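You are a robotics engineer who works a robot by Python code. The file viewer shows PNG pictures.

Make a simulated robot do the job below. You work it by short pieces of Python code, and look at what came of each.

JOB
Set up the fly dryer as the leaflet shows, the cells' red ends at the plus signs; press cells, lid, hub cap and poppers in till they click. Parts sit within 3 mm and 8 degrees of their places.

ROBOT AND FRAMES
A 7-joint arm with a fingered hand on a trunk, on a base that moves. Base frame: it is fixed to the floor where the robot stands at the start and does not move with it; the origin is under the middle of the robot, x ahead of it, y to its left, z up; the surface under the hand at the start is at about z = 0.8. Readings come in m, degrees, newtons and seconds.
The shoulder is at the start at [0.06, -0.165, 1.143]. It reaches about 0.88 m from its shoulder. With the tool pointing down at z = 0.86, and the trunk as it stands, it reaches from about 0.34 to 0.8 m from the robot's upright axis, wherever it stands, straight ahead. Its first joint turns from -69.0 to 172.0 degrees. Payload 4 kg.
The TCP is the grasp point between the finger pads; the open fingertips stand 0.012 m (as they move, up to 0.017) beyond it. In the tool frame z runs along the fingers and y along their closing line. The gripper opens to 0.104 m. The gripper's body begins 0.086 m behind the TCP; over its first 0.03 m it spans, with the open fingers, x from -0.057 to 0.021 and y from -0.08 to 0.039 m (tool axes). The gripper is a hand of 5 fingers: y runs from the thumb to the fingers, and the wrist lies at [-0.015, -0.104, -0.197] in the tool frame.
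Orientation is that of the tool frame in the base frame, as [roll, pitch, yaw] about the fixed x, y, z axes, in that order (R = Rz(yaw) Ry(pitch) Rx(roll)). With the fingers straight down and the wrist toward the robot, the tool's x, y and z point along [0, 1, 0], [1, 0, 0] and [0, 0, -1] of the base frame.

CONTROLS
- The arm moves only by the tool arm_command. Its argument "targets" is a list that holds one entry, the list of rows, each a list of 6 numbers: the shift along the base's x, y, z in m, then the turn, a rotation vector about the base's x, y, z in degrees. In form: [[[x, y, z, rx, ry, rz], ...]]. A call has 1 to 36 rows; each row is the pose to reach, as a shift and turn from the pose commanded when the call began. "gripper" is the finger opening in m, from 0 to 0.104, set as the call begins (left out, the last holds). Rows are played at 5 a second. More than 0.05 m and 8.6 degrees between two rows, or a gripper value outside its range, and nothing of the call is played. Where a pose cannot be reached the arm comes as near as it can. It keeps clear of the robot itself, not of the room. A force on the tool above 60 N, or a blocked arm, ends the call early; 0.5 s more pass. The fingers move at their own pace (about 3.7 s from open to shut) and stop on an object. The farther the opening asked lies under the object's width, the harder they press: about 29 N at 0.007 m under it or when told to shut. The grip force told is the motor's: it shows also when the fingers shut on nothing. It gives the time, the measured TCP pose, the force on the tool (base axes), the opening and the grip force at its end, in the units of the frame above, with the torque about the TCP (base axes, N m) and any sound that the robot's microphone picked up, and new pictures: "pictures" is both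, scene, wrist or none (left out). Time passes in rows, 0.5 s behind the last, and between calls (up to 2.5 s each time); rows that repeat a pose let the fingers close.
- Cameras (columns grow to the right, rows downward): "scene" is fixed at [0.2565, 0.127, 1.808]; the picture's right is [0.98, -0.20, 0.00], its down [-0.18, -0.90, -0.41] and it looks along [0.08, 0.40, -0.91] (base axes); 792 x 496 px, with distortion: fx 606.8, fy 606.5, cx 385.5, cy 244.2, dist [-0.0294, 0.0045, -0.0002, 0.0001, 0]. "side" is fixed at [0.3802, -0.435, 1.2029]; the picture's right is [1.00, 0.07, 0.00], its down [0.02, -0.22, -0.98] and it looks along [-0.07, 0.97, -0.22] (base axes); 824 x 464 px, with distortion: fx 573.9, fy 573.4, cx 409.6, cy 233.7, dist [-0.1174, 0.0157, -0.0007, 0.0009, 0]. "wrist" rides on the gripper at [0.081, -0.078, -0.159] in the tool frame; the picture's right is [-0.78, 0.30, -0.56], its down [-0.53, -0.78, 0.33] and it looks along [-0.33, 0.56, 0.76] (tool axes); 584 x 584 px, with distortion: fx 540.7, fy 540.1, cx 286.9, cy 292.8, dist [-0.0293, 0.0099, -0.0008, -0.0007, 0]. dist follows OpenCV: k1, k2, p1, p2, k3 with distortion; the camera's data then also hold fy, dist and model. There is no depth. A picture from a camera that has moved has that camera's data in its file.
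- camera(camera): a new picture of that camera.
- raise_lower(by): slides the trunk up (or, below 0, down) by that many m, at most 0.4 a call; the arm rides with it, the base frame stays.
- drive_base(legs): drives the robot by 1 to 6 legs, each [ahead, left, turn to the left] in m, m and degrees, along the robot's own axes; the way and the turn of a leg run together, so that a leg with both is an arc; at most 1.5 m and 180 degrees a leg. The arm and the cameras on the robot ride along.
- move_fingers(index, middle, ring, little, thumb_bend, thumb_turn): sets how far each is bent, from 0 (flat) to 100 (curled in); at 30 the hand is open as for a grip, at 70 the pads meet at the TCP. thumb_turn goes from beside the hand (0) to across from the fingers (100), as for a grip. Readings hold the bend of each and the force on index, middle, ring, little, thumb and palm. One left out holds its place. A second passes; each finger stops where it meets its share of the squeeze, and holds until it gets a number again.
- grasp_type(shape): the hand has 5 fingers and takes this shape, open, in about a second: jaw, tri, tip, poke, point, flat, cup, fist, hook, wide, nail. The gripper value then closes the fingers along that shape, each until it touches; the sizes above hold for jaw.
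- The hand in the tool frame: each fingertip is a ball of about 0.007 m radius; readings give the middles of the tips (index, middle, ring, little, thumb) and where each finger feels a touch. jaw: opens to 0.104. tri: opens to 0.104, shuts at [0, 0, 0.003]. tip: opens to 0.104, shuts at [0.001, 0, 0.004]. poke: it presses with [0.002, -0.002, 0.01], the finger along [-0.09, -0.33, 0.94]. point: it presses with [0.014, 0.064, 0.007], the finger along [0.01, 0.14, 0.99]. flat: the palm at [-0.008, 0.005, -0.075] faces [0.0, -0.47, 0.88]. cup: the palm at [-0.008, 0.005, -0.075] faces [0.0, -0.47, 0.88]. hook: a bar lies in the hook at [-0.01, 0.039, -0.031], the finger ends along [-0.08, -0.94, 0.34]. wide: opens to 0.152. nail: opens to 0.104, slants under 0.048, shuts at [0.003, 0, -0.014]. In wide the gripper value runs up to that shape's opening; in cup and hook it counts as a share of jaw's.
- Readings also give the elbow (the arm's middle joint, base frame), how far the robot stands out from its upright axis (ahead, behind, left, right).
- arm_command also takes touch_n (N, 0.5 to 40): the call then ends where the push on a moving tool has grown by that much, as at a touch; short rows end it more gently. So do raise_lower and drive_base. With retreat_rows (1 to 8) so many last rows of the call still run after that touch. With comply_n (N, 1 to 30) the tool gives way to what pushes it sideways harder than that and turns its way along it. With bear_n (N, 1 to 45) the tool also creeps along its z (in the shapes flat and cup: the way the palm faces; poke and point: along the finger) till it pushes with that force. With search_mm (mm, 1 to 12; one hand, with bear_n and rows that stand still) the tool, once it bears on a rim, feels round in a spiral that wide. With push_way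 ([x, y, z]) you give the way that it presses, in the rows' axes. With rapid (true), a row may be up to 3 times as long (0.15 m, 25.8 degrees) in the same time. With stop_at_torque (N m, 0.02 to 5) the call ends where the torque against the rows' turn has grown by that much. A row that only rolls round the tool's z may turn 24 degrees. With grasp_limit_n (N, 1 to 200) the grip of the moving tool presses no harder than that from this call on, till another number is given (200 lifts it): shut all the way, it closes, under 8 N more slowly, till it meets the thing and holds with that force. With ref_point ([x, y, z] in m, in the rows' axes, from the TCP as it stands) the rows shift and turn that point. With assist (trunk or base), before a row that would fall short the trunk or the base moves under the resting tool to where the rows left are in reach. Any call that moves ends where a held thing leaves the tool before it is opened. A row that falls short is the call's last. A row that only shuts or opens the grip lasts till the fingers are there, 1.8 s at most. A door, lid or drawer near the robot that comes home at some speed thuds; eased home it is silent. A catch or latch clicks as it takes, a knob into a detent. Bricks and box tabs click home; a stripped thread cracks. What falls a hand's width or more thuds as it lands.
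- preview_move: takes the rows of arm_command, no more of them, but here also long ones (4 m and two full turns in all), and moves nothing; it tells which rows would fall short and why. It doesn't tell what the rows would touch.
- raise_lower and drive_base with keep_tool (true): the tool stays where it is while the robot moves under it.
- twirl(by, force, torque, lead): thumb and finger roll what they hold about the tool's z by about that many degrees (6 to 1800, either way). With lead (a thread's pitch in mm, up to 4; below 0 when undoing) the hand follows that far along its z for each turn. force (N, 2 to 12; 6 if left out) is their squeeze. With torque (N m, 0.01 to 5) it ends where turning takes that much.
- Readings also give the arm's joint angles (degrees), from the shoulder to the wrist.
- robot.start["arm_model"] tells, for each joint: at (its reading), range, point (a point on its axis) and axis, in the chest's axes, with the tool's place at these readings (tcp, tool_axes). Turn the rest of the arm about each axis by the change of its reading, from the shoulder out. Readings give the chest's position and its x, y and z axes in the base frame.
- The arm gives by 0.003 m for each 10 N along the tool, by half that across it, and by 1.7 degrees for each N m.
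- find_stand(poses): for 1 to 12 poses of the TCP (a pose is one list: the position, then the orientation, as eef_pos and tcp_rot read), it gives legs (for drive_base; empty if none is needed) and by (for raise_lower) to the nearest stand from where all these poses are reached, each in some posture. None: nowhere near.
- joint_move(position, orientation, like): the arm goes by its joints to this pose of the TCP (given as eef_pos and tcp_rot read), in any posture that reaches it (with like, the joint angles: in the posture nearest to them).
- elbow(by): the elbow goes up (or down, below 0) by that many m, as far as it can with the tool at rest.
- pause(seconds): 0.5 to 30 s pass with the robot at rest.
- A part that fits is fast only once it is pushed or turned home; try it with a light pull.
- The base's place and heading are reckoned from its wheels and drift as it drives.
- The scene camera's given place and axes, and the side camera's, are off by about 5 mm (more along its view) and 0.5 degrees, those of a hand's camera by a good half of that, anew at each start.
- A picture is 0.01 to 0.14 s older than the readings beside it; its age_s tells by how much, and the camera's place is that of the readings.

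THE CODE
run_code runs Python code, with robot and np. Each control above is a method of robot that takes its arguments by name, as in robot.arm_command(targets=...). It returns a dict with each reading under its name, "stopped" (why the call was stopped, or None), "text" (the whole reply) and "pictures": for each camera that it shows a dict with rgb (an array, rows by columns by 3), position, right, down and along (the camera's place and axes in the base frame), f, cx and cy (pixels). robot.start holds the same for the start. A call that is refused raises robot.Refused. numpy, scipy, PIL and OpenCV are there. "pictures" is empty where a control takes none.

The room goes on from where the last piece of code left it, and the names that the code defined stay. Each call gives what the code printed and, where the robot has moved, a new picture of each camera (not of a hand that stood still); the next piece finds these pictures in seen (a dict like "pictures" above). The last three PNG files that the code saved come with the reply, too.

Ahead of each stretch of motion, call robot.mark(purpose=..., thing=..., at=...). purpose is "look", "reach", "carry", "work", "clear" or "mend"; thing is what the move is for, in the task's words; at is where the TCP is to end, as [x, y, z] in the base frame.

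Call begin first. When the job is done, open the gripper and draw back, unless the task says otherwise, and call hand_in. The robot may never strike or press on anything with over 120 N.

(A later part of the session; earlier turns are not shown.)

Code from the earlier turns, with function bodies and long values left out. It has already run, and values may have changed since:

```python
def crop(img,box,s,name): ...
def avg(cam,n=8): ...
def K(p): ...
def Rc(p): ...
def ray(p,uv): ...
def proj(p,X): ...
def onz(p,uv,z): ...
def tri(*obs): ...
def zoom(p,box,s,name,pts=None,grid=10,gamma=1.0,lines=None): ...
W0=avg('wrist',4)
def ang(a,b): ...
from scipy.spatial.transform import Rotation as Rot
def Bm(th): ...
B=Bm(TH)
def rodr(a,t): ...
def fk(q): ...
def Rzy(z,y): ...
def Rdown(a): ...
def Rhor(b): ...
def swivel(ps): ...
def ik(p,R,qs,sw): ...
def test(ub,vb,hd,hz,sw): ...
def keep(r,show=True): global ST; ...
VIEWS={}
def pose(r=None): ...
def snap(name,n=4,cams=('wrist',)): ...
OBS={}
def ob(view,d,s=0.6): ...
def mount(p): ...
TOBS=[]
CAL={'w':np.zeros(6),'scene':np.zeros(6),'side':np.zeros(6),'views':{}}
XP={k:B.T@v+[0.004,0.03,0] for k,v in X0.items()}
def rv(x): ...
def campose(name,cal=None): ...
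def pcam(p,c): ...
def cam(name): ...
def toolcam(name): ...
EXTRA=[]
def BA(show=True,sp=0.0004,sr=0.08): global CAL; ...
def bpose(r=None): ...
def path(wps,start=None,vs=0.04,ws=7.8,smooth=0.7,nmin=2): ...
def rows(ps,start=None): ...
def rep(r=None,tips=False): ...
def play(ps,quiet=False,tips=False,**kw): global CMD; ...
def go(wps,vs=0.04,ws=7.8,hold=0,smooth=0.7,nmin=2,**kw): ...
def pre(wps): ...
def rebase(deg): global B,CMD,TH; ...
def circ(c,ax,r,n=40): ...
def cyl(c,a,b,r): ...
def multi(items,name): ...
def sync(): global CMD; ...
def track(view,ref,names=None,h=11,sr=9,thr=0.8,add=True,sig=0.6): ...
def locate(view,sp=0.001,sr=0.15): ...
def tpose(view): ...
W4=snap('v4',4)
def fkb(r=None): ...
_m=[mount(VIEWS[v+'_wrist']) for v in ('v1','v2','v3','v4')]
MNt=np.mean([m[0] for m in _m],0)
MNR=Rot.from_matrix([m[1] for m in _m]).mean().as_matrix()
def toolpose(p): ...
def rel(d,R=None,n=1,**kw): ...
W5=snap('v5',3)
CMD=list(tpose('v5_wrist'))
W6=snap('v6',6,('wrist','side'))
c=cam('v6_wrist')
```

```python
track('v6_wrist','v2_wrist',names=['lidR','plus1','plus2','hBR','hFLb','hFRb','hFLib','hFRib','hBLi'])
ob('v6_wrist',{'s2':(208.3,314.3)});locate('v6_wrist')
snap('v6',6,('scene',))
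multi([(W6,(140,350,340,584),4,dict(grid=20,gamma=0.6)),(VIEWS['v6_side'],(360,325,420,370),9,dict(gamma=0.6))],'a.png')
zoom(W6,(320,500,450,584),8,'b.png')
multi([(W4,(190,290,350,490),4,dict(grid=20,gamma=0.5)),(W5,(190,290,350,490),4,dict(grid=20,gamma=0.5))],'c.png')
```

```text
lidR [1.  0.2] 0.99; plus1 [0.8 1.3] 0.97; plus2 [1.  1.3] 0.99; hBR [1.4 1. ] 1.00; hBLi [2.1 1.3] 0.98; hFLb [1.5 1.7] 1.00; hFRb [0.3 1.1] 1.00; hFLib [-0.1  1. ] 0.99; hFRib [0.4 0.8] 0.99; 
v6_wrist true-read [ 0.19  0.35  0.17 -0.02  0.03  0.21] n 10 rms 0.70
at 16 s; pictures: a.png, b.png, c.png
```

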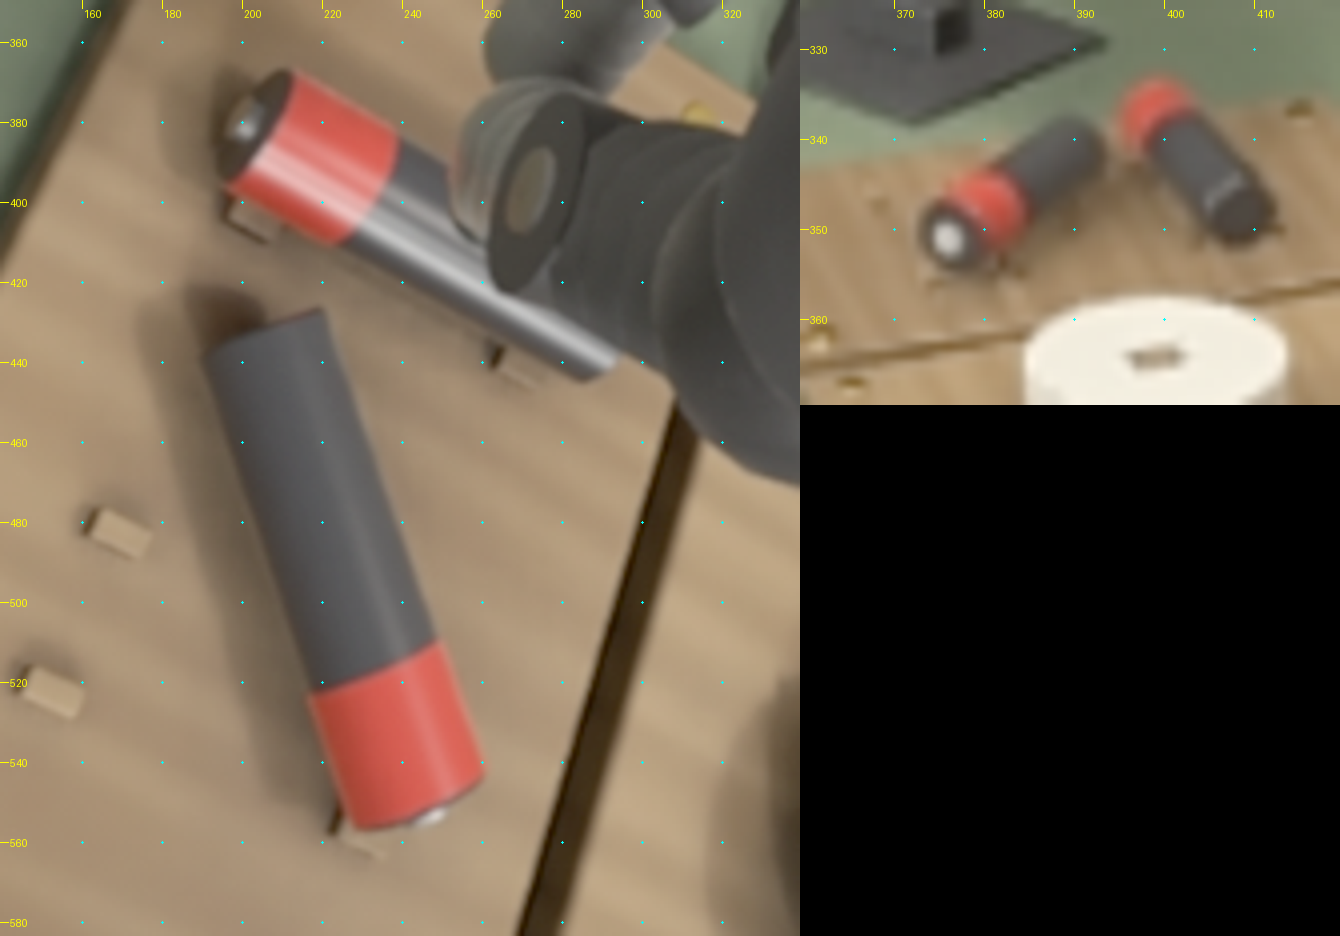

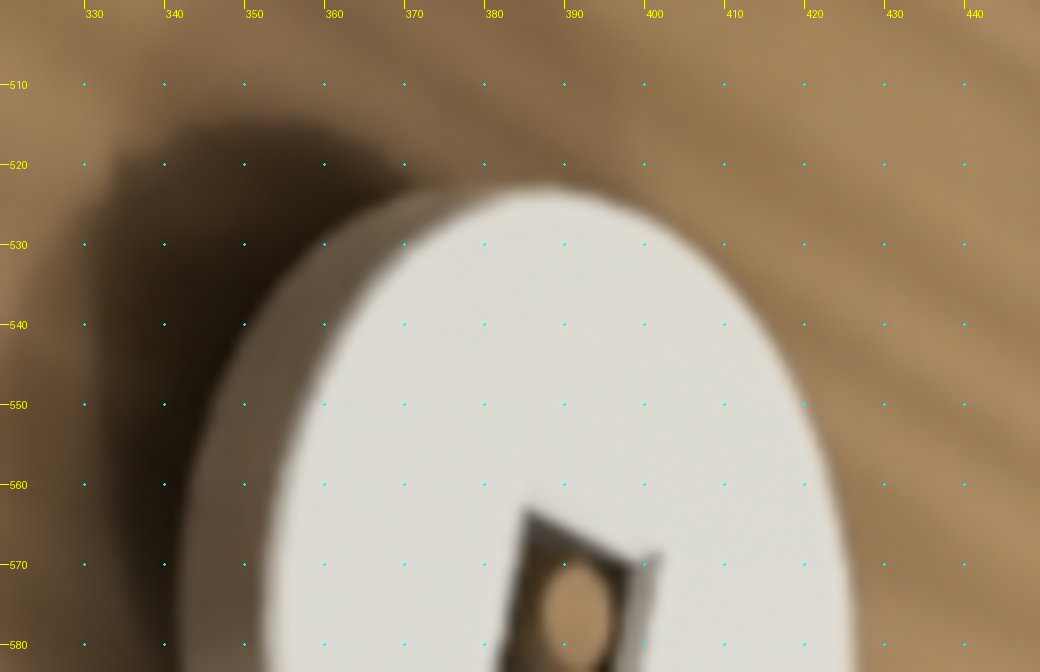

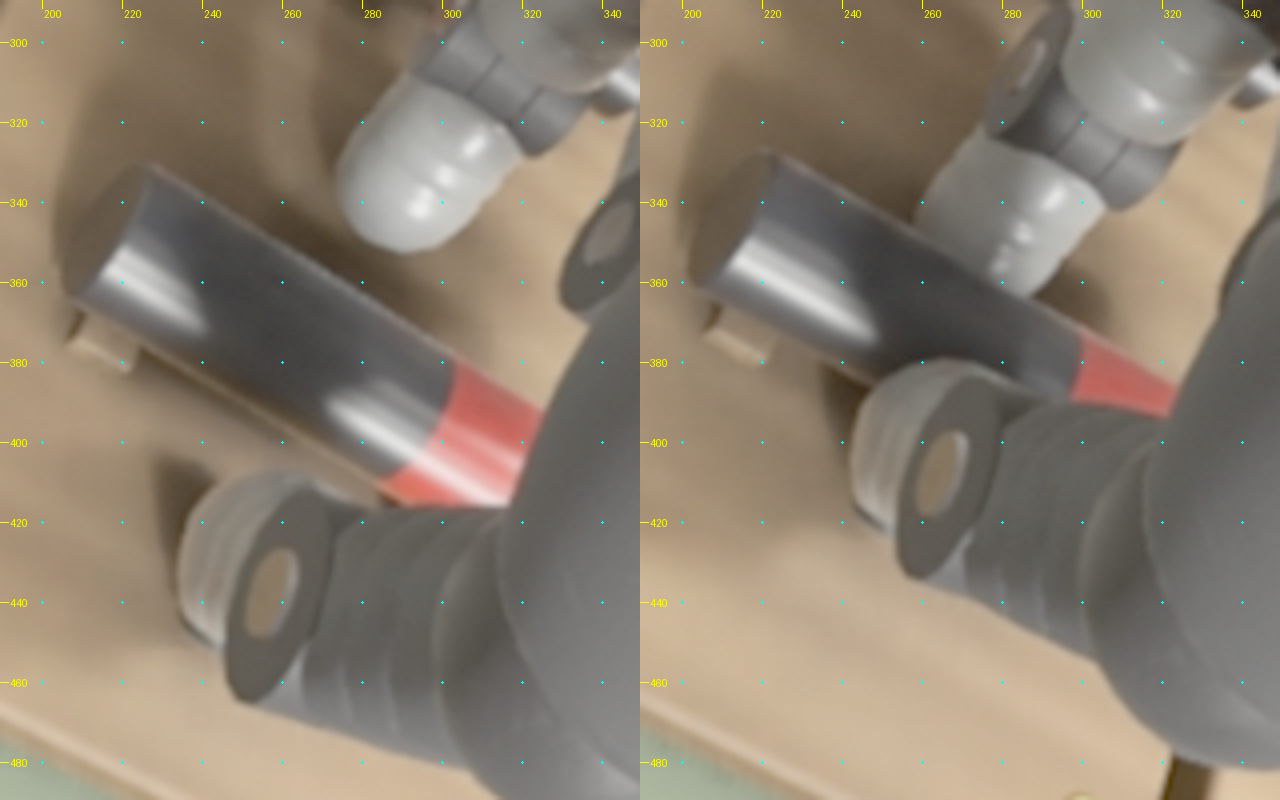

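```python
c=cam('v6_wrist');cd=cam('v6_side')
a,e1=tri((c,(205.3,432.5)),(cd,(389.3,341.5)));b,e2=tri((c,(244.3,550)),(cd,(376.7,350.4)))
d=a-b;print(a,b,e1,e2,np.linalg.norm(d),(a+b)/2,np.degrees(np.arctan2(d[1],d[0])),np.degrees(np.arcsin(d[2]/np.linalg.norm(d))))
multi([(W6,(140,350,340,584),4,dict(grid=20,gamma=0.6,lines=cyl(c,a,b,0.007)+cyl(c,[0.4632,0.3122,0.815],[0.4632,0.2645,0.815],0.007))),(VIEWS['v6_side'],(360,325,420,370),9,dict(gamma=0.6,lines=cyl(cd,a,b,0.007)))],'a.png')
```

```text
[0.4433 0.3023 0.8146] [0.41   0.269  0.8172] [0.7, 0.7] [0.6, 0.6] 0.04710932487027441 [0.4267 0.2856 0.8159] 45.010195313504674 -3.169346524970998
at 16 s; pictures: a.png
```

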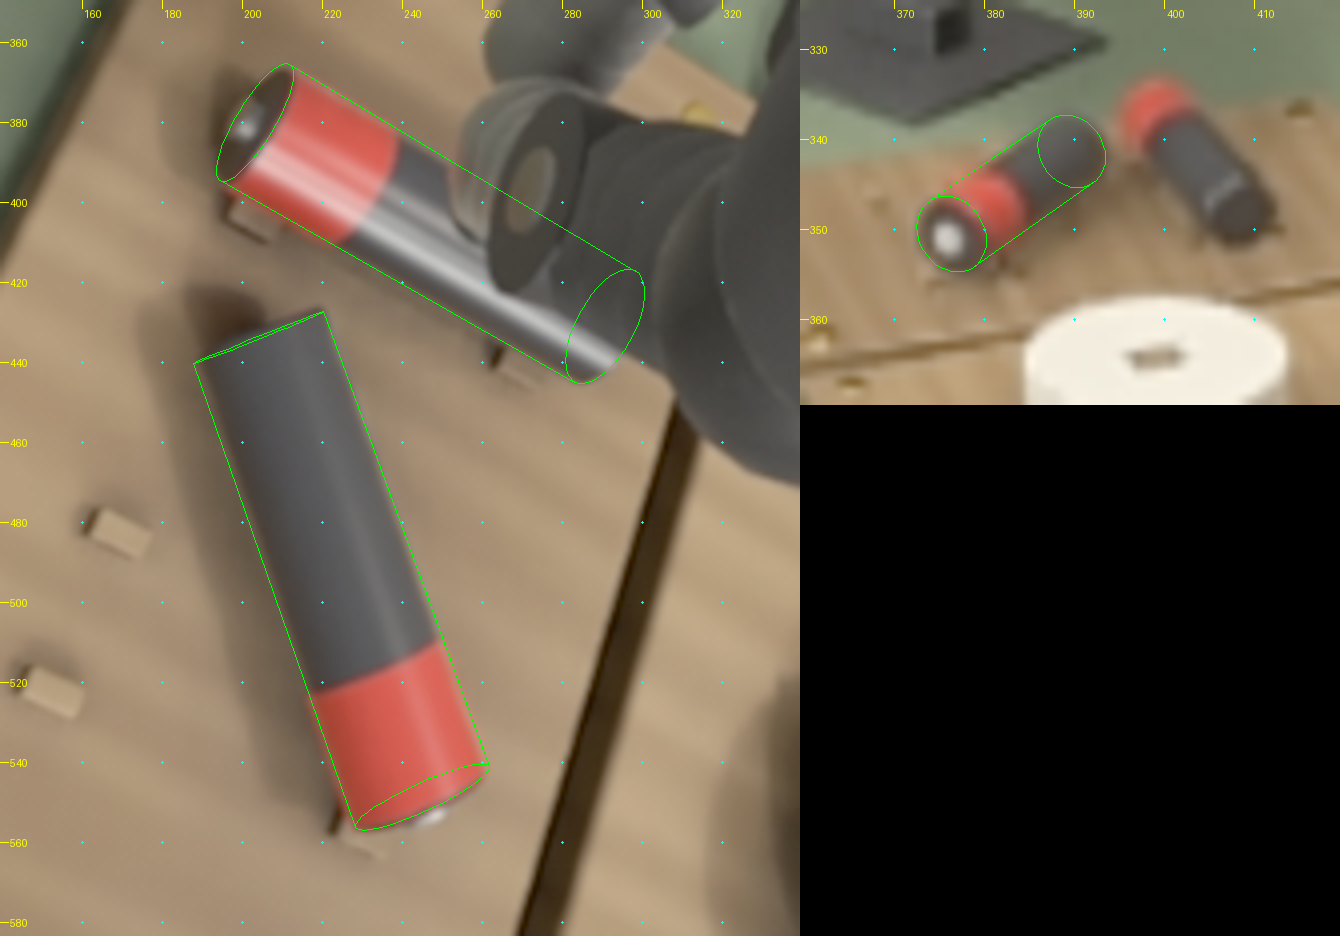

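```python
print([onz(c,uv,0.8105) for uv in [(169,483),(152.5,522),(230,559)]])
CMD=list(tpose('v6_wrist'))
robot.mark(purpose='mend',thing='first cell',at=(B@[0.4267,0.2856,0.812]).tolist())
keep(robot.grasp_type(shape='nail'),False);rep(tips=True)
go([([0.4262,0.285,0.838],Rdown(-45))],gripper=0.024,hold=2,tips=True)
W7=snap('v7',6,('wrist','side'))
p,R=bpose()
multi([(W7,(160,260,400,520),3.5,dict(grid=20,gamma=0.6,pts=proj(toolcam('v7_wrist'),W7['tips']))),(VIEWS['v7_side'],(350,280,420,370),9,dict(gamma=0.6,pts=proj(cd,p+W7['tips']@R.T)))],'a.png')
```

```text
[array([0.421 , 0.3064, 0.8105]), array([0.4059, 0.3063, 0.8105]), array([0.4054, 0.2704, 0.8105])]
t 17.2 p [0.4599 0.3007 0.8611] dev mm [ 0.3 -0.6 -0.5] deg [ 0.   -0.01 -0.22] F [0.3 0.3 1. ] T [0.01 0.   0.02]
   gap 0.0903 grip 0.0 nail ff [0.0, 0.0, 0.0, 0.0, 0.0, 0.0] q [78.5, 44.0, -117.2, 117.2, 22.5, -64.2, 100.2] elb [0.29 0.01 1.21] base [-0.1888, 0.3556, 24.9] 1.2676
   bend [32.0, 93.0, 95.0, 96.0, 36.0, 100.0] tips [[-0.0004, 0.0575, 0.0019], [-0.0094, -0.0036, -0.047], [-0.025, -0.0066, -0.0544], [-0.0363, -0.0078, -0.0606], [0.0002, -0.0583, 0.0013]]
t 19.6 p [0.4265 0.2839 0.8372] dev mm [ 0.3 -1.1 -0.8] deg [ 0.14  0.14 -0.05] F [-0.2  0.3 -0.4] T [-0.   -0.01 -0.05]
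   gap 0.0242 grip 0.1 nail ff [0.0, 0.0, 0.0, 0.1, 0.1, 0.0] q [67.2, 35.5, -108.0, 113.6, 31.7, -96.2, 134.5] elb [0.3  0.05 1.15] base [-0.1888, 0.3556, 24.9] 1.2699
   bend [71.0, 93.0, 95.0, 96.0, 50.0, 100.0] tips [[0.0023, 0.0193, -0.0137], [-0.0092, -0.0044, -0.0483], [-0.0257, -0.0074, -0.0563], [-0.0371, -0.0073, -0.0628], [0.002, -0.0204, -0.0151]]
   >> mean force: [-0.1, -0.33, 0.14]
   >> joints allow a turn about the tool's z of: [50.0, -100.0]
at 20 s; pictures: scene, wrist, side, a.png
```

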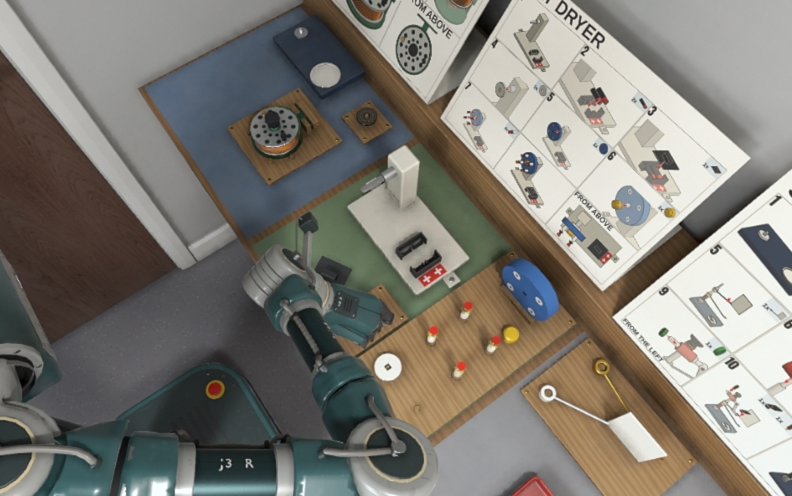

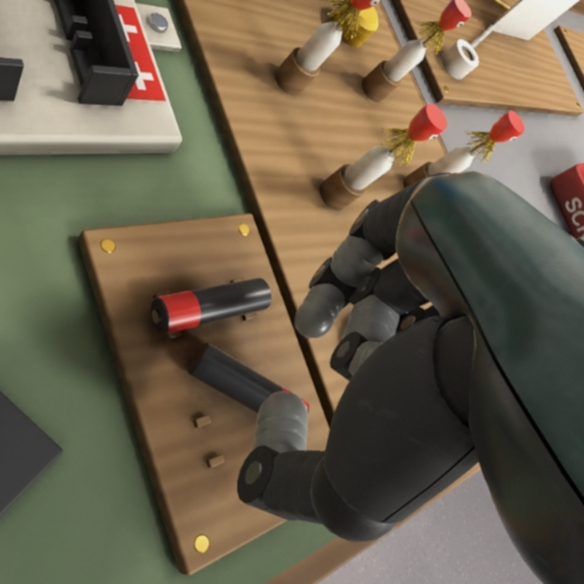

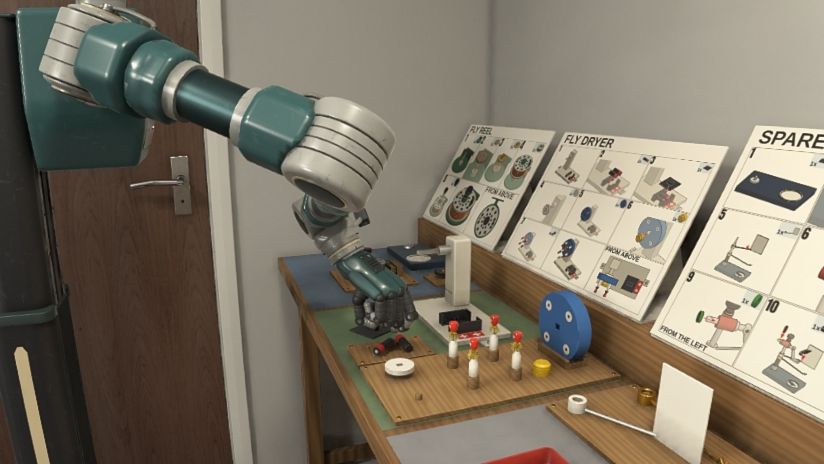

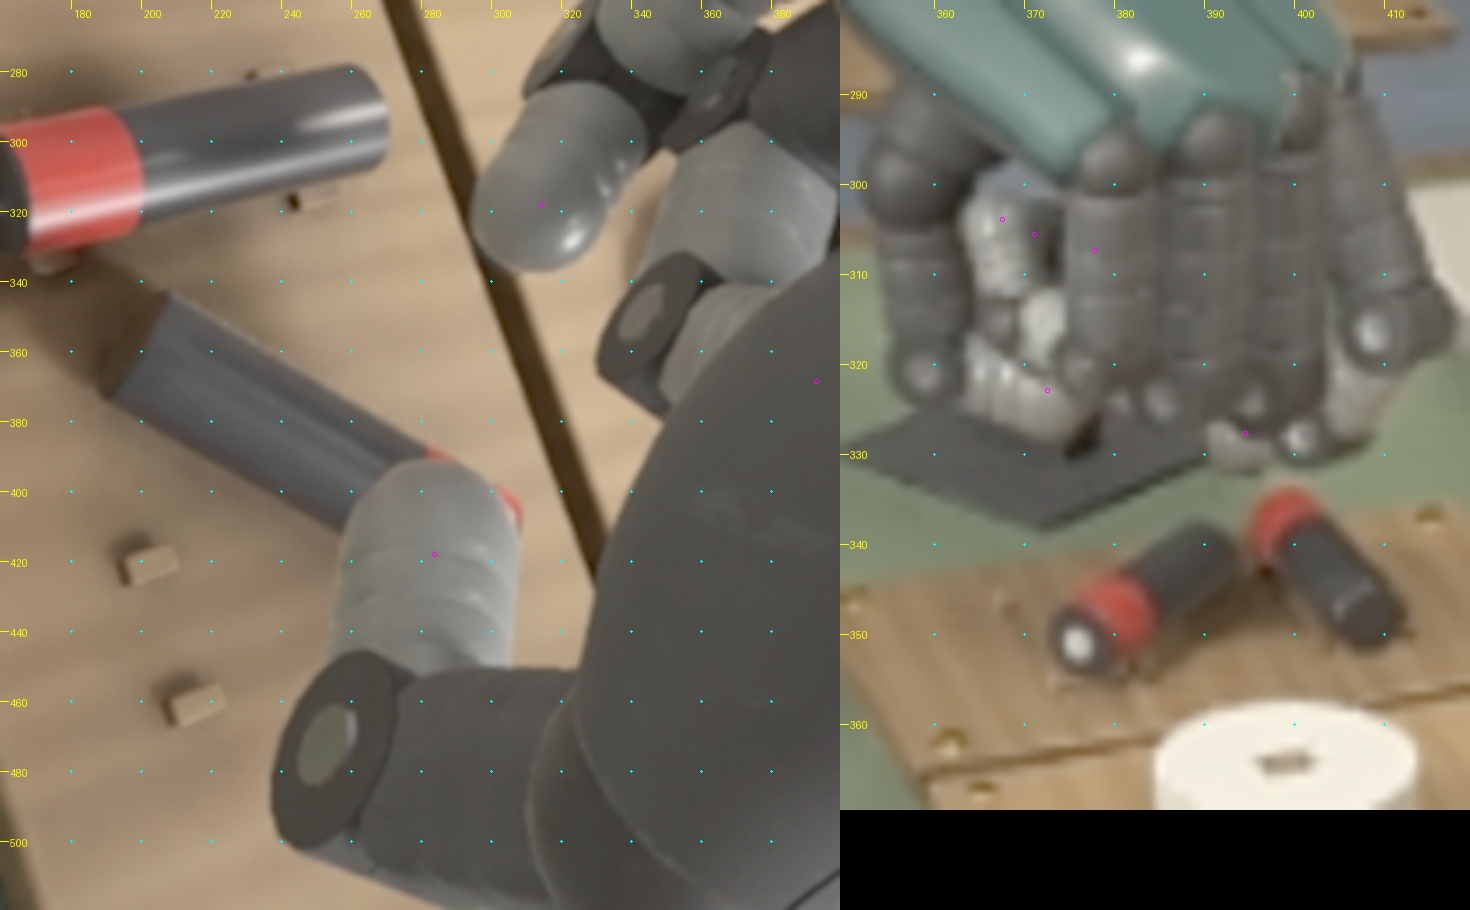

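```python
track('v7_wrist','v3_wrist',names=['s1','s2','plus1','plus2','tabR','hFRb','hFRib','hFLib','hFLi'])
track('v7_wrist','v2_wrist',names=['s3'])
locate('v7_wrist')
c=cam('v7_wrist')
zoom(W7,(60,180,360,584),3.3,'a.png',grid=20,gamma=0.7,lines=cyl(c,a,b,0.0065),pts=proj(c,list(XP.values())))
zoom(W7,(260,0,540,220),5,'b.png',grid=20,pts=proj(c,list(XP.values())))
```

```text
hFRb [4.3 3.4] 0.98; hFRib [2.7 3.7] 0.99; 

v7_wrist true-read [ 1.58  0.79 -0.02  0.01 -0.01  0.03] n 2 rms 1.16
at 20 s; pictures: a.png, b.png
```

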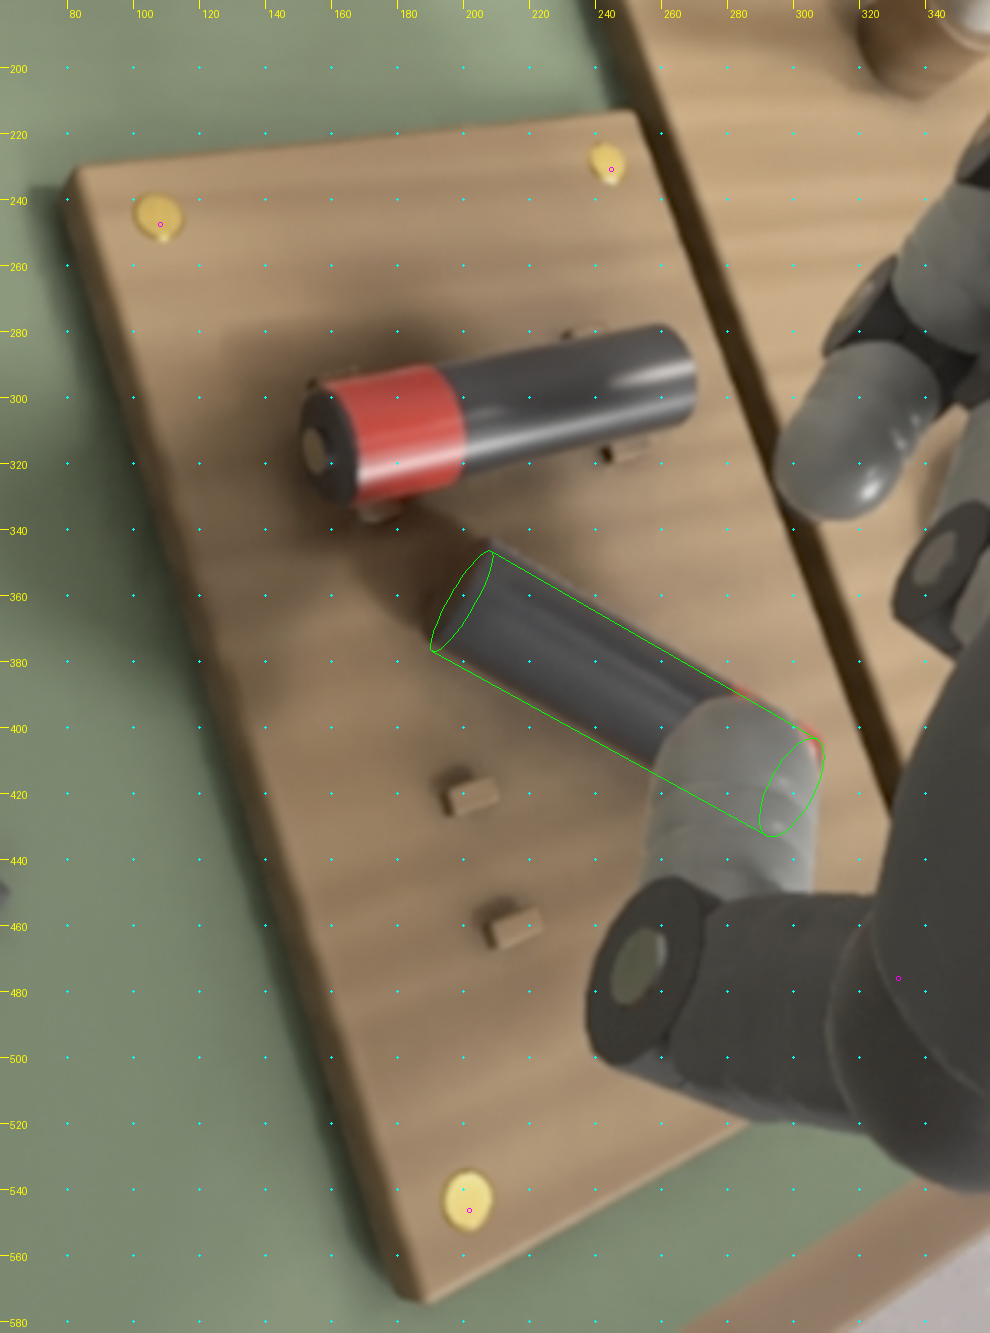

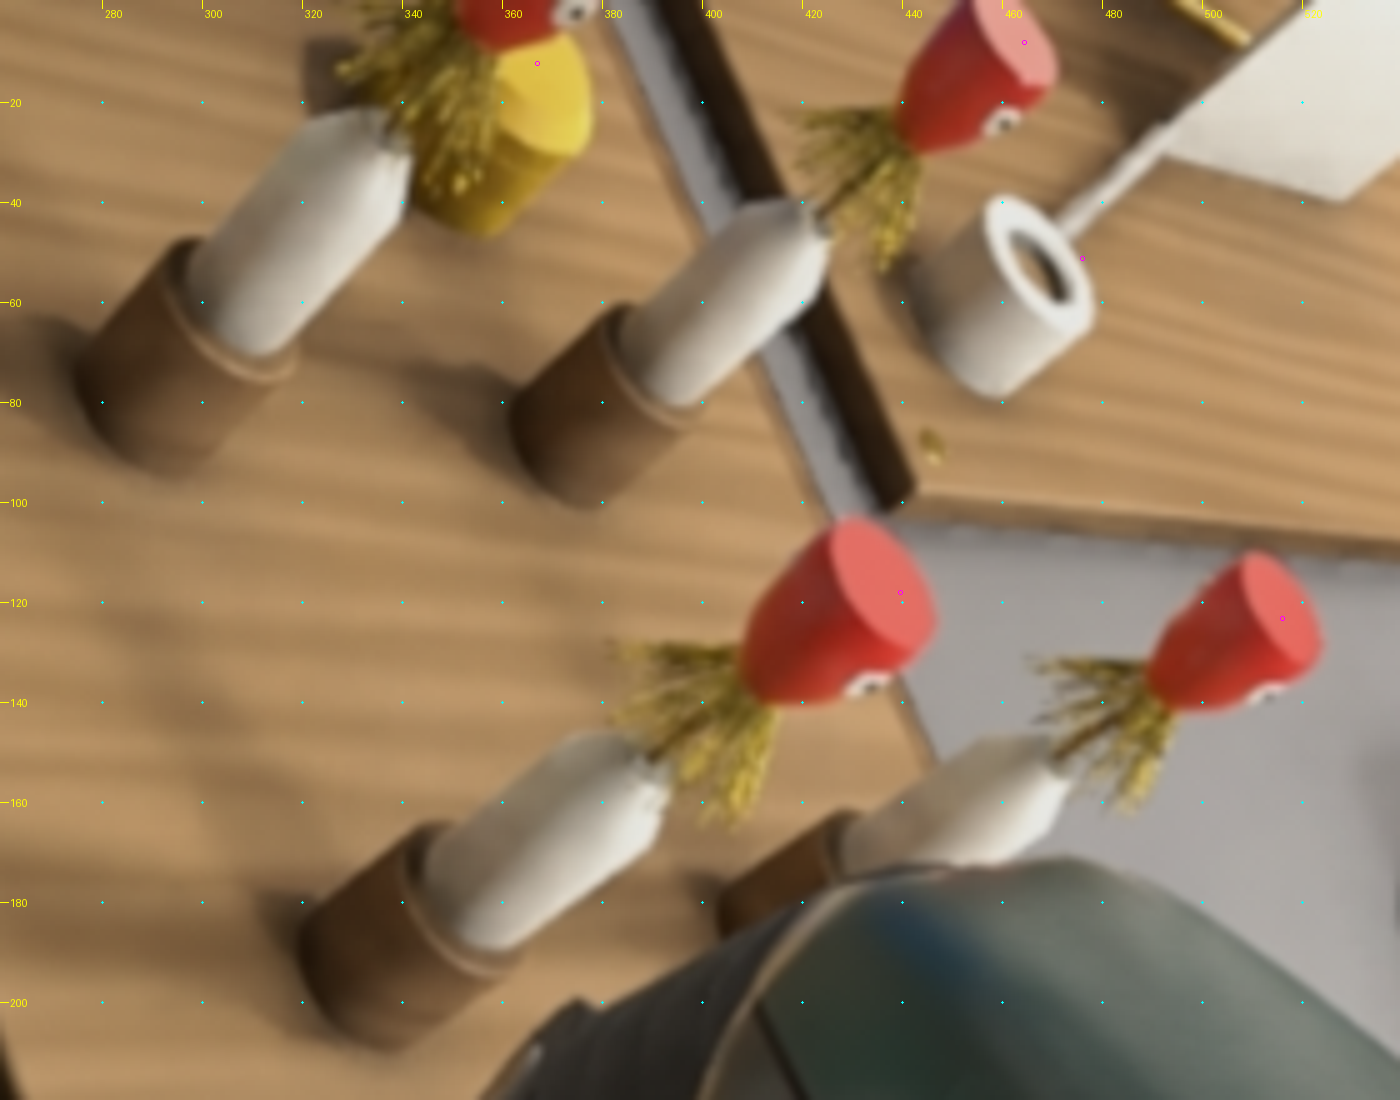

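```python
ob('v7_wrist',{'s1':(201.3,543),'s2':(107.7,245.2),'s3':(243.6,228.8),'p1':(436.2,116.8),'p3':(515.8,122.3),'p4':(462.3,6.5)},0.6)
TOBS.append(('v7_wrist',W7['tips'][0],np.array((313.6,317.8)),1.5))
locate('v7_wrist')
zoom(W7,(0,0,200,160),6,'a.png',gamma=0.7,pts=proj(cam('v7_wrist'),list(XP.values())))
```

```text
v7_wrist true-read [ 0.53  1.23  0.87  0.12 -0.09 -0.02] n 8 rms 1.34
at 20 s; pictures: a.png
```

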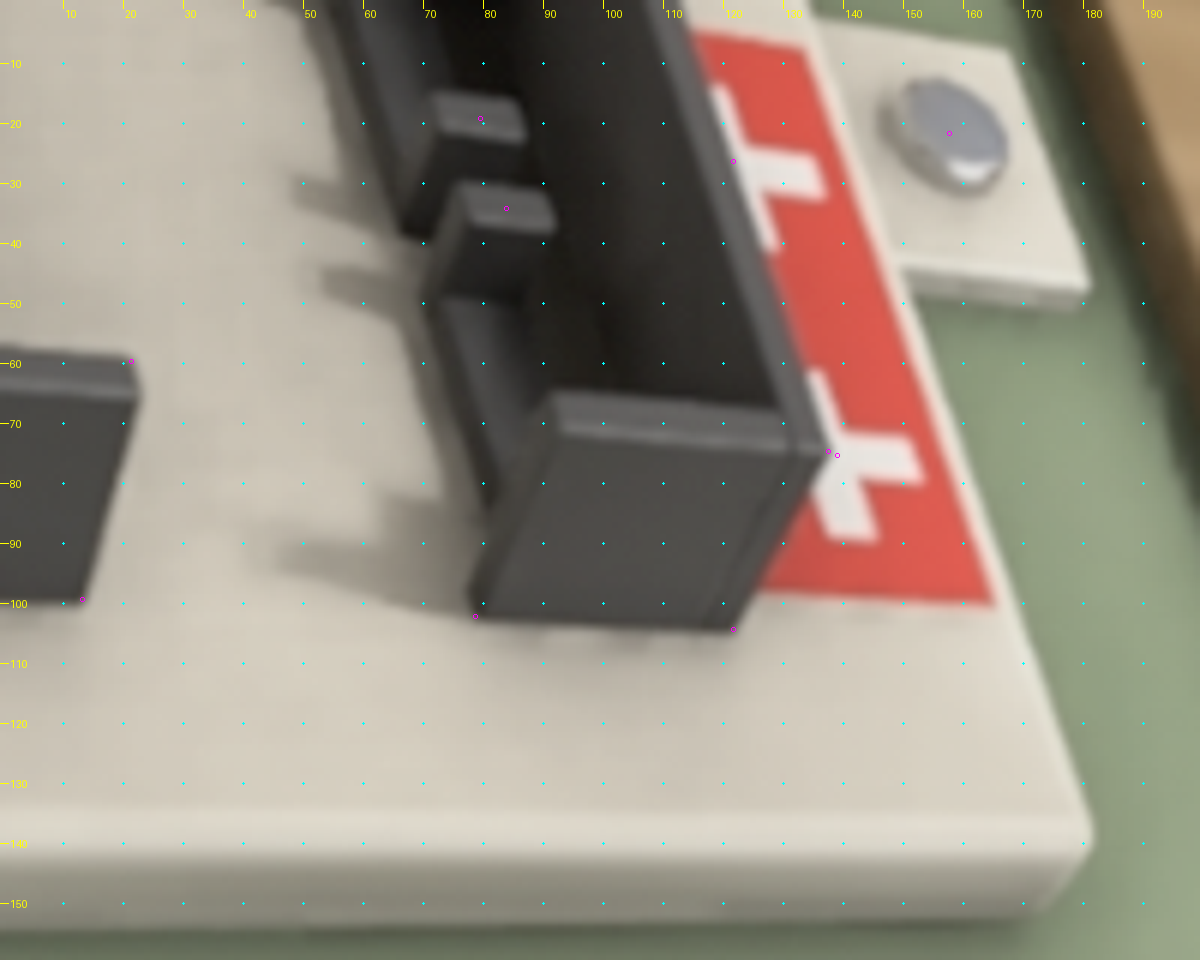

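```python
ob('v7_wrist',{'tabR':(158,21.3),'c5':(79.3,19),'c6':(83.8,34),'hFRb':(121.7,105),'hFRib':(78.5,102.7),'hFLib':(13,100.2),'plus1':(138,75.4),'hFR':(137.5,74.8)},0.7)
for k in list(OBS):
    if k[1] in('hFLi',): OBS.pop(k)
EXTRA[2]=lambda g:np.array([g(k)[2]-g('hBR')[2] for k in('hBL','hFL','hBLi','hBRi')]+[g(k)[2]-g('plus1')[2] for k in('hFLb','hFRb','hFLib','hFRib','plus2')])/0.0004
BA(show=['s1','s2','hBL','hBR','hFL','hFLb','hFRb','plus1','plus2','c5','c6','p1','p2','p3','p4'])
c=cam('v7_wrist')
a,e1=tri((cam('v6_wrist'),(205.3,432.5)),(c,(198.5,358.5)),(cam('v6_side'),(389.3,341.5)));b,e2=tri((cam('v6_wrist'),(244.3,550)),(cam('v6_side'),(376.7,350.4)))
print(a,b,e1,e2)
CMD=list(tpose('v7_wrist'));print(CMD[0])
m=(a+b)/2;R=Rdown(-45);p=m-R@[0.003,-0.0005,0];p[2]=0.799;print(p)
go([([p[0],p[1],0.82],R,0.01),(p,R)],vs=0.005,touch_n=3,gripper=0.021,tips=True)
```

```text
D rms 0.18 [] 
S rms 0.19 [] 
v1_wrist rms 0.28 [] [ 0.15 -0.09  0.11 -0.04 -0.05  0.02]
v2_wrist rms 0.23 [] [ 0.03 -0.35 -0.31 -0.01  0.04 -0.05]
v3_wrist rms 0.24 [] [-0.26 -0.46  0.62 -0.   -0.05 -0.02]
v4_wrist rms 0.12 [] [-0.07 -0.1  -0.65 -0.01  0.05 -0.01]
v5_wrist rms 0.18 [] [-0.26  0.43  0.13 -0.   -0.03  0.03]
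v6_wrist rms 0.32 [] [ 0.04  0.14 -0.1  -0.01  0.02  0.07]
v7_wrist rms 0.24 [] [ 0.26  0.45  0.28  0.03 -0.06 -0.02]
 tip v1_wrist [-1.8  1.3]; tip v1_wrist [0.2 0.1]; tip v1_wrist [-0.9  1. ]; tip v1_wrist [ 1.3 -3.3]; tip v1_side [-0.2 -0.2]; tip v1_side [ 0.3 -0.2]; tip v2_wrist [-0.1 -0.3]; tip v2_wrist [ 1.5 -0.2]; tip v2_side [-0.4  0.3]; tip v7_wrist [0.6 0.1];
w [-1.9087 -6.0284  0.7858 -0.0505 -0.0321  0.2527] +- [0.4735 0.4632 0.5626 0.0977 0.1072 0.1751] 
scene [ 5.5492 17.7667 -2.5383  0.0273  0.1464 -0.8154] 
side [ 9.5243 11.9935 -2.0227  0.1857 -0.0505 -0.7834] od [-0.0011  0.0118  0.0128]
s1 [0.3812 0.3202 0.8082] [0.4 0.4 0.5]
s2 [0.4948 0.3203 0.8081] [0.5 0.4 0.5]
hBL [0.6109 0.3585 0.8322] [0.9 0.8 0.7]
hBR [0.6111 0.2983 0.8323] [0.8 0.7 0.7]
hFL [0.554  0.3588 0.8322] [0.9 0.7 0.7]
hFLb [0.5548 0.3585 0.8129] [0.7 0.6 0.7]
hFRb [0.5544 0.2984 0.8129] [0.6 0.6 0.6]
plus1 [0.57   0.2863 0.8129] [0.6 0.6 0.6]
plus2 [0.5953 0.286  0.8129] [0.6 0.7 0.6]
c5 [0.5857 0.3105 0.8239] [1.  0.7 0.8]
c6 [0.5792 0.3103 0.8231] [1.4 0.9 1.5]
p1 [0.5081 0.1934 0.8811] [0.6 0.7 0.6]
p2 [0.5774 0.193  0.8817] [0.9 1.  0.9]
p3 [0.508  0.1234 0.881 ] [0.8 0.8 0.6]
p4 [0.578  0.1239 0.8813] [0.8 0.9 0.6]
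[0.4429 0.3022 0.8147] [0.4095 0.269  0.8172] [0.5, 0.3, 0.7] [0.8, 0.8]
[0.4266 0.2848 0.8378]
[0.4244 0.2831 0.799 ]
t 22.0 p [0.4255 0.2831 0.8012] dev mm [1.  0.  2.2] deg [-0.35  0.07  0.05] F [ 1.2 -0.2  0.9] T [ 0.01 -0.    0.01]
   gap 0.021 grip 0.1 nail ff [0.0, 0.1, 0.1, 0.0, 0.6, 0.0] q [63.4, 34.0, -109.1, 109.0, 28.1, -93.8, 134.9] elb [0.3  0.06 1.13] base [-0.1888, 0.3556, 24.9] 1.2699
   bend [72.0, 93.0, 95.0, 96.0, 50.0, 100.0] tips [[0.0032, 0.0168, -0.0145], [-0.0095, -0.0045, -0.0476], [-0.025, -0.0065, -0.0555], [-0.0357, -0.0083, -0.0622], [0.0016, -0.0185, -0.0149]]
   >> touch: [-, -, -, -, [0.0017, -0.0274, -0.0084]]
   >> joints allow a turn about the tool's z of: [60.0, -360.0]
   >> stopped in row 8: the force on the tool changed by as much as was asked; the commanded pose now lies on the row's line, as far along as the tool got
STOPPED stopped in row 8: the force on the tool changed by as much as was asked; the commanded pose now lies on the row's line, as far along as the tool got
at 22 s; pictures: scene, wrist, side
```

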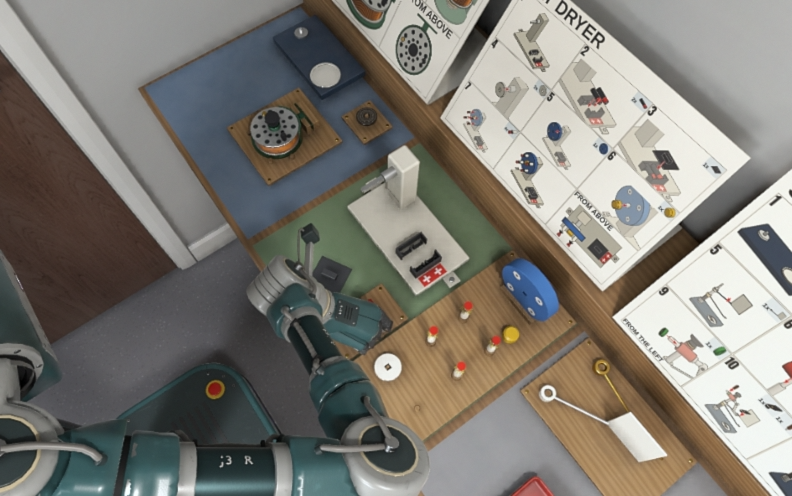

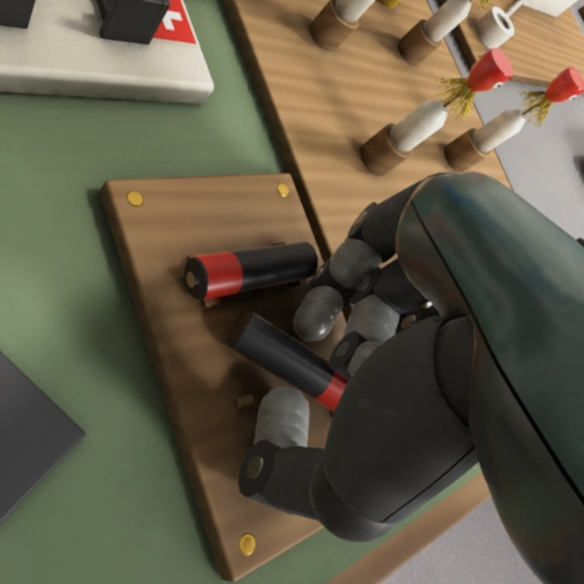

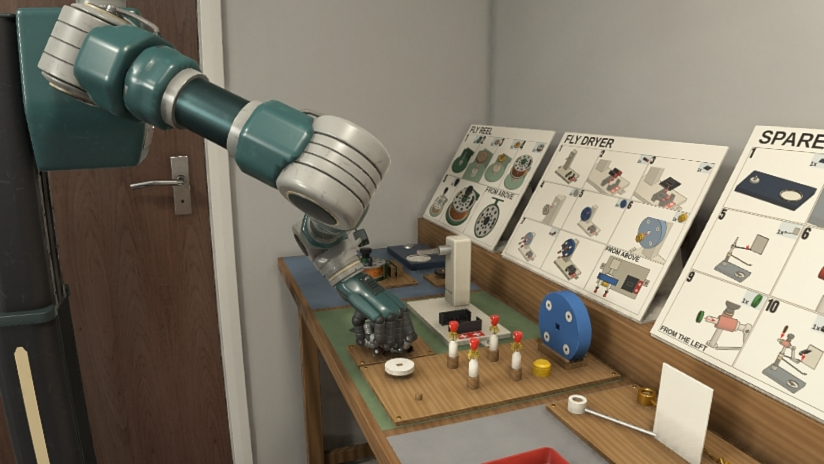

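```python
rel([0,0,0],n=5,gripper=0.0,grasp_limit_n=5,tips=True)
W8=snap('v8',4)
zoom(W8,(190,250,390,470),5,'a.png',grid=20,gamma=0.55)
```

```text
t 24.0 p [0.4252 0.2833 0.8011] dev mm [-0.2  0.2 -0.1] deg [-0.07 -0.07  0.  ] F [-0.3 -0.4 -0.1] T [ 0.03  0.02 -0.02]
   gap 0.0095 grip 4.9 nail ff [4.7, 0.0, 0.0, 0.0, 4.8, 0.1] q [63.3, 33.9, -109.1, 109.0, 28.0, -93.8, 135.0] elb [0.3  0.06 1.13] base [-0.1888, 0.3556, 24.9] 1.2699
   bend [74.0, 99.0, 100.0, 100.0, 50.0, 100.0] tips [[0.0032, 0.0106, -0.0141], [-0.0079, -0.0025, -0.0557], [-0.0248, -0.0062, -0.0644], [-0.0357, -0.006, -0.0693], [0.0033, -0.0144, -0.016]]
   >> mean force: [0.01, 0.08, 0.03]
   >> touch: [[0.0034, 0.0061, -0.0135], -, -, -, [0.003, -0.0068, -0.0154]]
   >> joints allow a turn about the tool's z of: [60.0, -360.0]
at 24 s; pictures: scene, wrist, side, a.png
```

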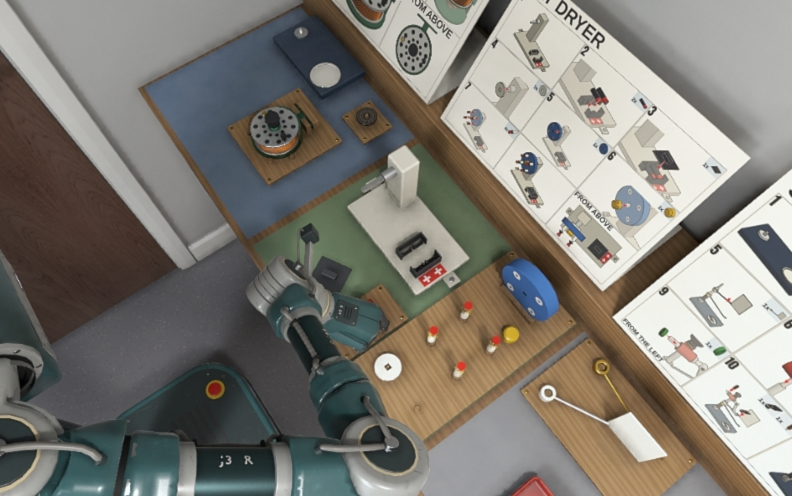

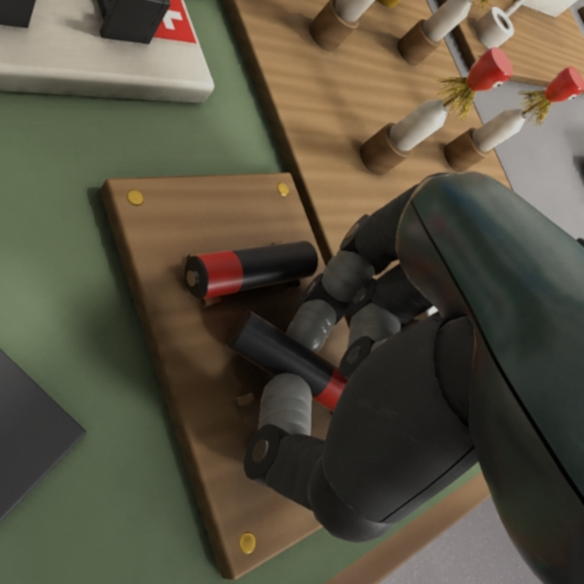

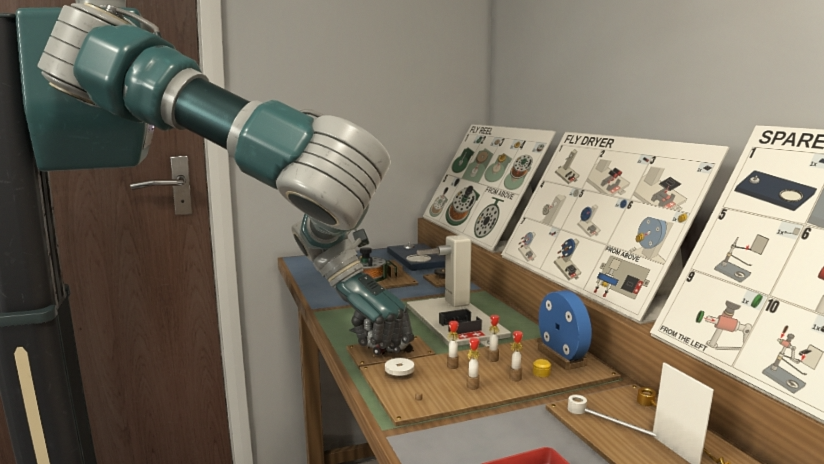

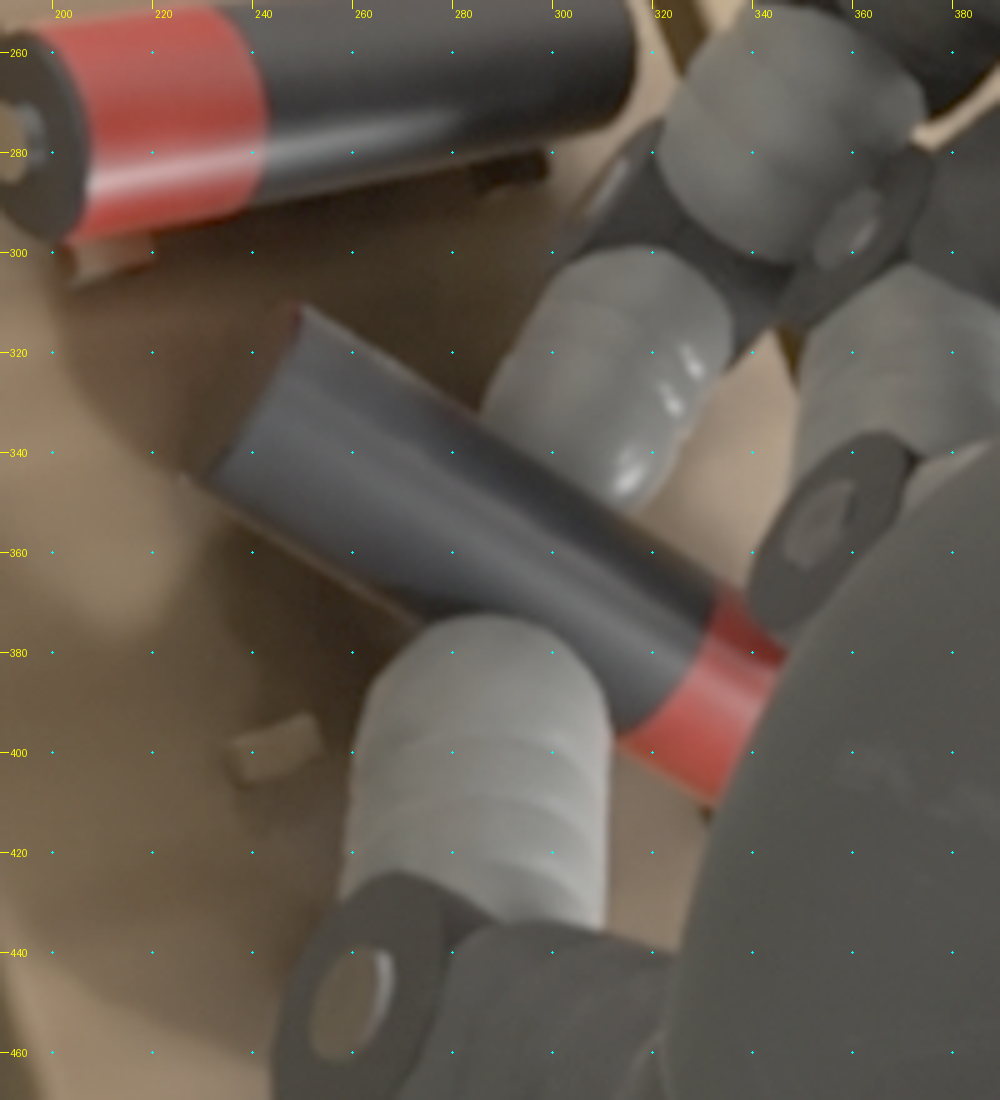

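```python
track('v8_wrist','v7_wrist');locate('v8_wrist');CMD=list(tpose('v8_wrist'))
robot.mark(purpose='carry',thing='first cell',at=(B@[0.595,0.3258,0.812]).tolist())
go([(CMD[0]+[0,0,0.02],None,0.008),(CMD[0]+[0.005,0.002,0.045],None,0.02),([0.54,0.32,0.853],Rdown(0)),([0.595,0.3258,0.845],),([0.595,0.3258,0.833],None,0.015)],vs=0.03,tips=True)
W9=snap('v9',6,('wrist','side'))
c=cam('v9_wrist')
zoom(W9,(130,260,400,530),4.4,'a.png',grid=20,gamma=0.55,pts=proj(c,list(XP.values())))
zoom(VIEWS['v9_side'],(420,265,520,345),10,'b.png',gamma=0.6)
```

```text
hFRb [-1.9  1.5] 0.99; hFRib [-1.5  1.7] 1.00; s2 [-2.  -0.1] 0.81; s3 [-2.   0.6] 0.95; p1 [-3.3 -0.3] 0.87; hFLib [-1.9  2.1] 1.00; 
v8_wrist true-read [-0.39 -0.07  0.84  0.08 -0.2  -0.03] n 6 rms 0.49
t 27.2 p [0.5947 0.3267 0.8325] dev mm [-0.3  0.9 -0.5] deg [ 0.1   0.3  -0.15] F [-0.8  0.2 -0.2] T [0. 0. 0.]
   gap 0.0091 grip 5.1 nail ff [5.0, 0.1, 0.0, 0.1, 5.1, 0.1] q [76.3, 29.9, -111.8, 85.5, 35.7, -49.7, 86.1] elb [0.33 0.08 1.19] base [-0.1888, 0.3556, 24.9] 1.2694
   bend [74.0, 100.0, 100.0, 100.0, 50.0, 100.0] tips [[0.0032, 0.0106, -0.0141], [-0.0085, -0.0031, -0.0566], [-0.0252, -0.0052, -0.0642], [-0.0366, -0.0062, -0.069], [0.002, -0.0144, -0.0147]]
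   >> touch: [[0.0028, 0.0051, -0.0136], -, -, -, [0.0023, -0.0084, -0.0146]]
   >> joints allow a turn about the tool's z of: [110.0, -30.0]
at 27 s; pictures: scene, wrist, side, a.png, b.png
```

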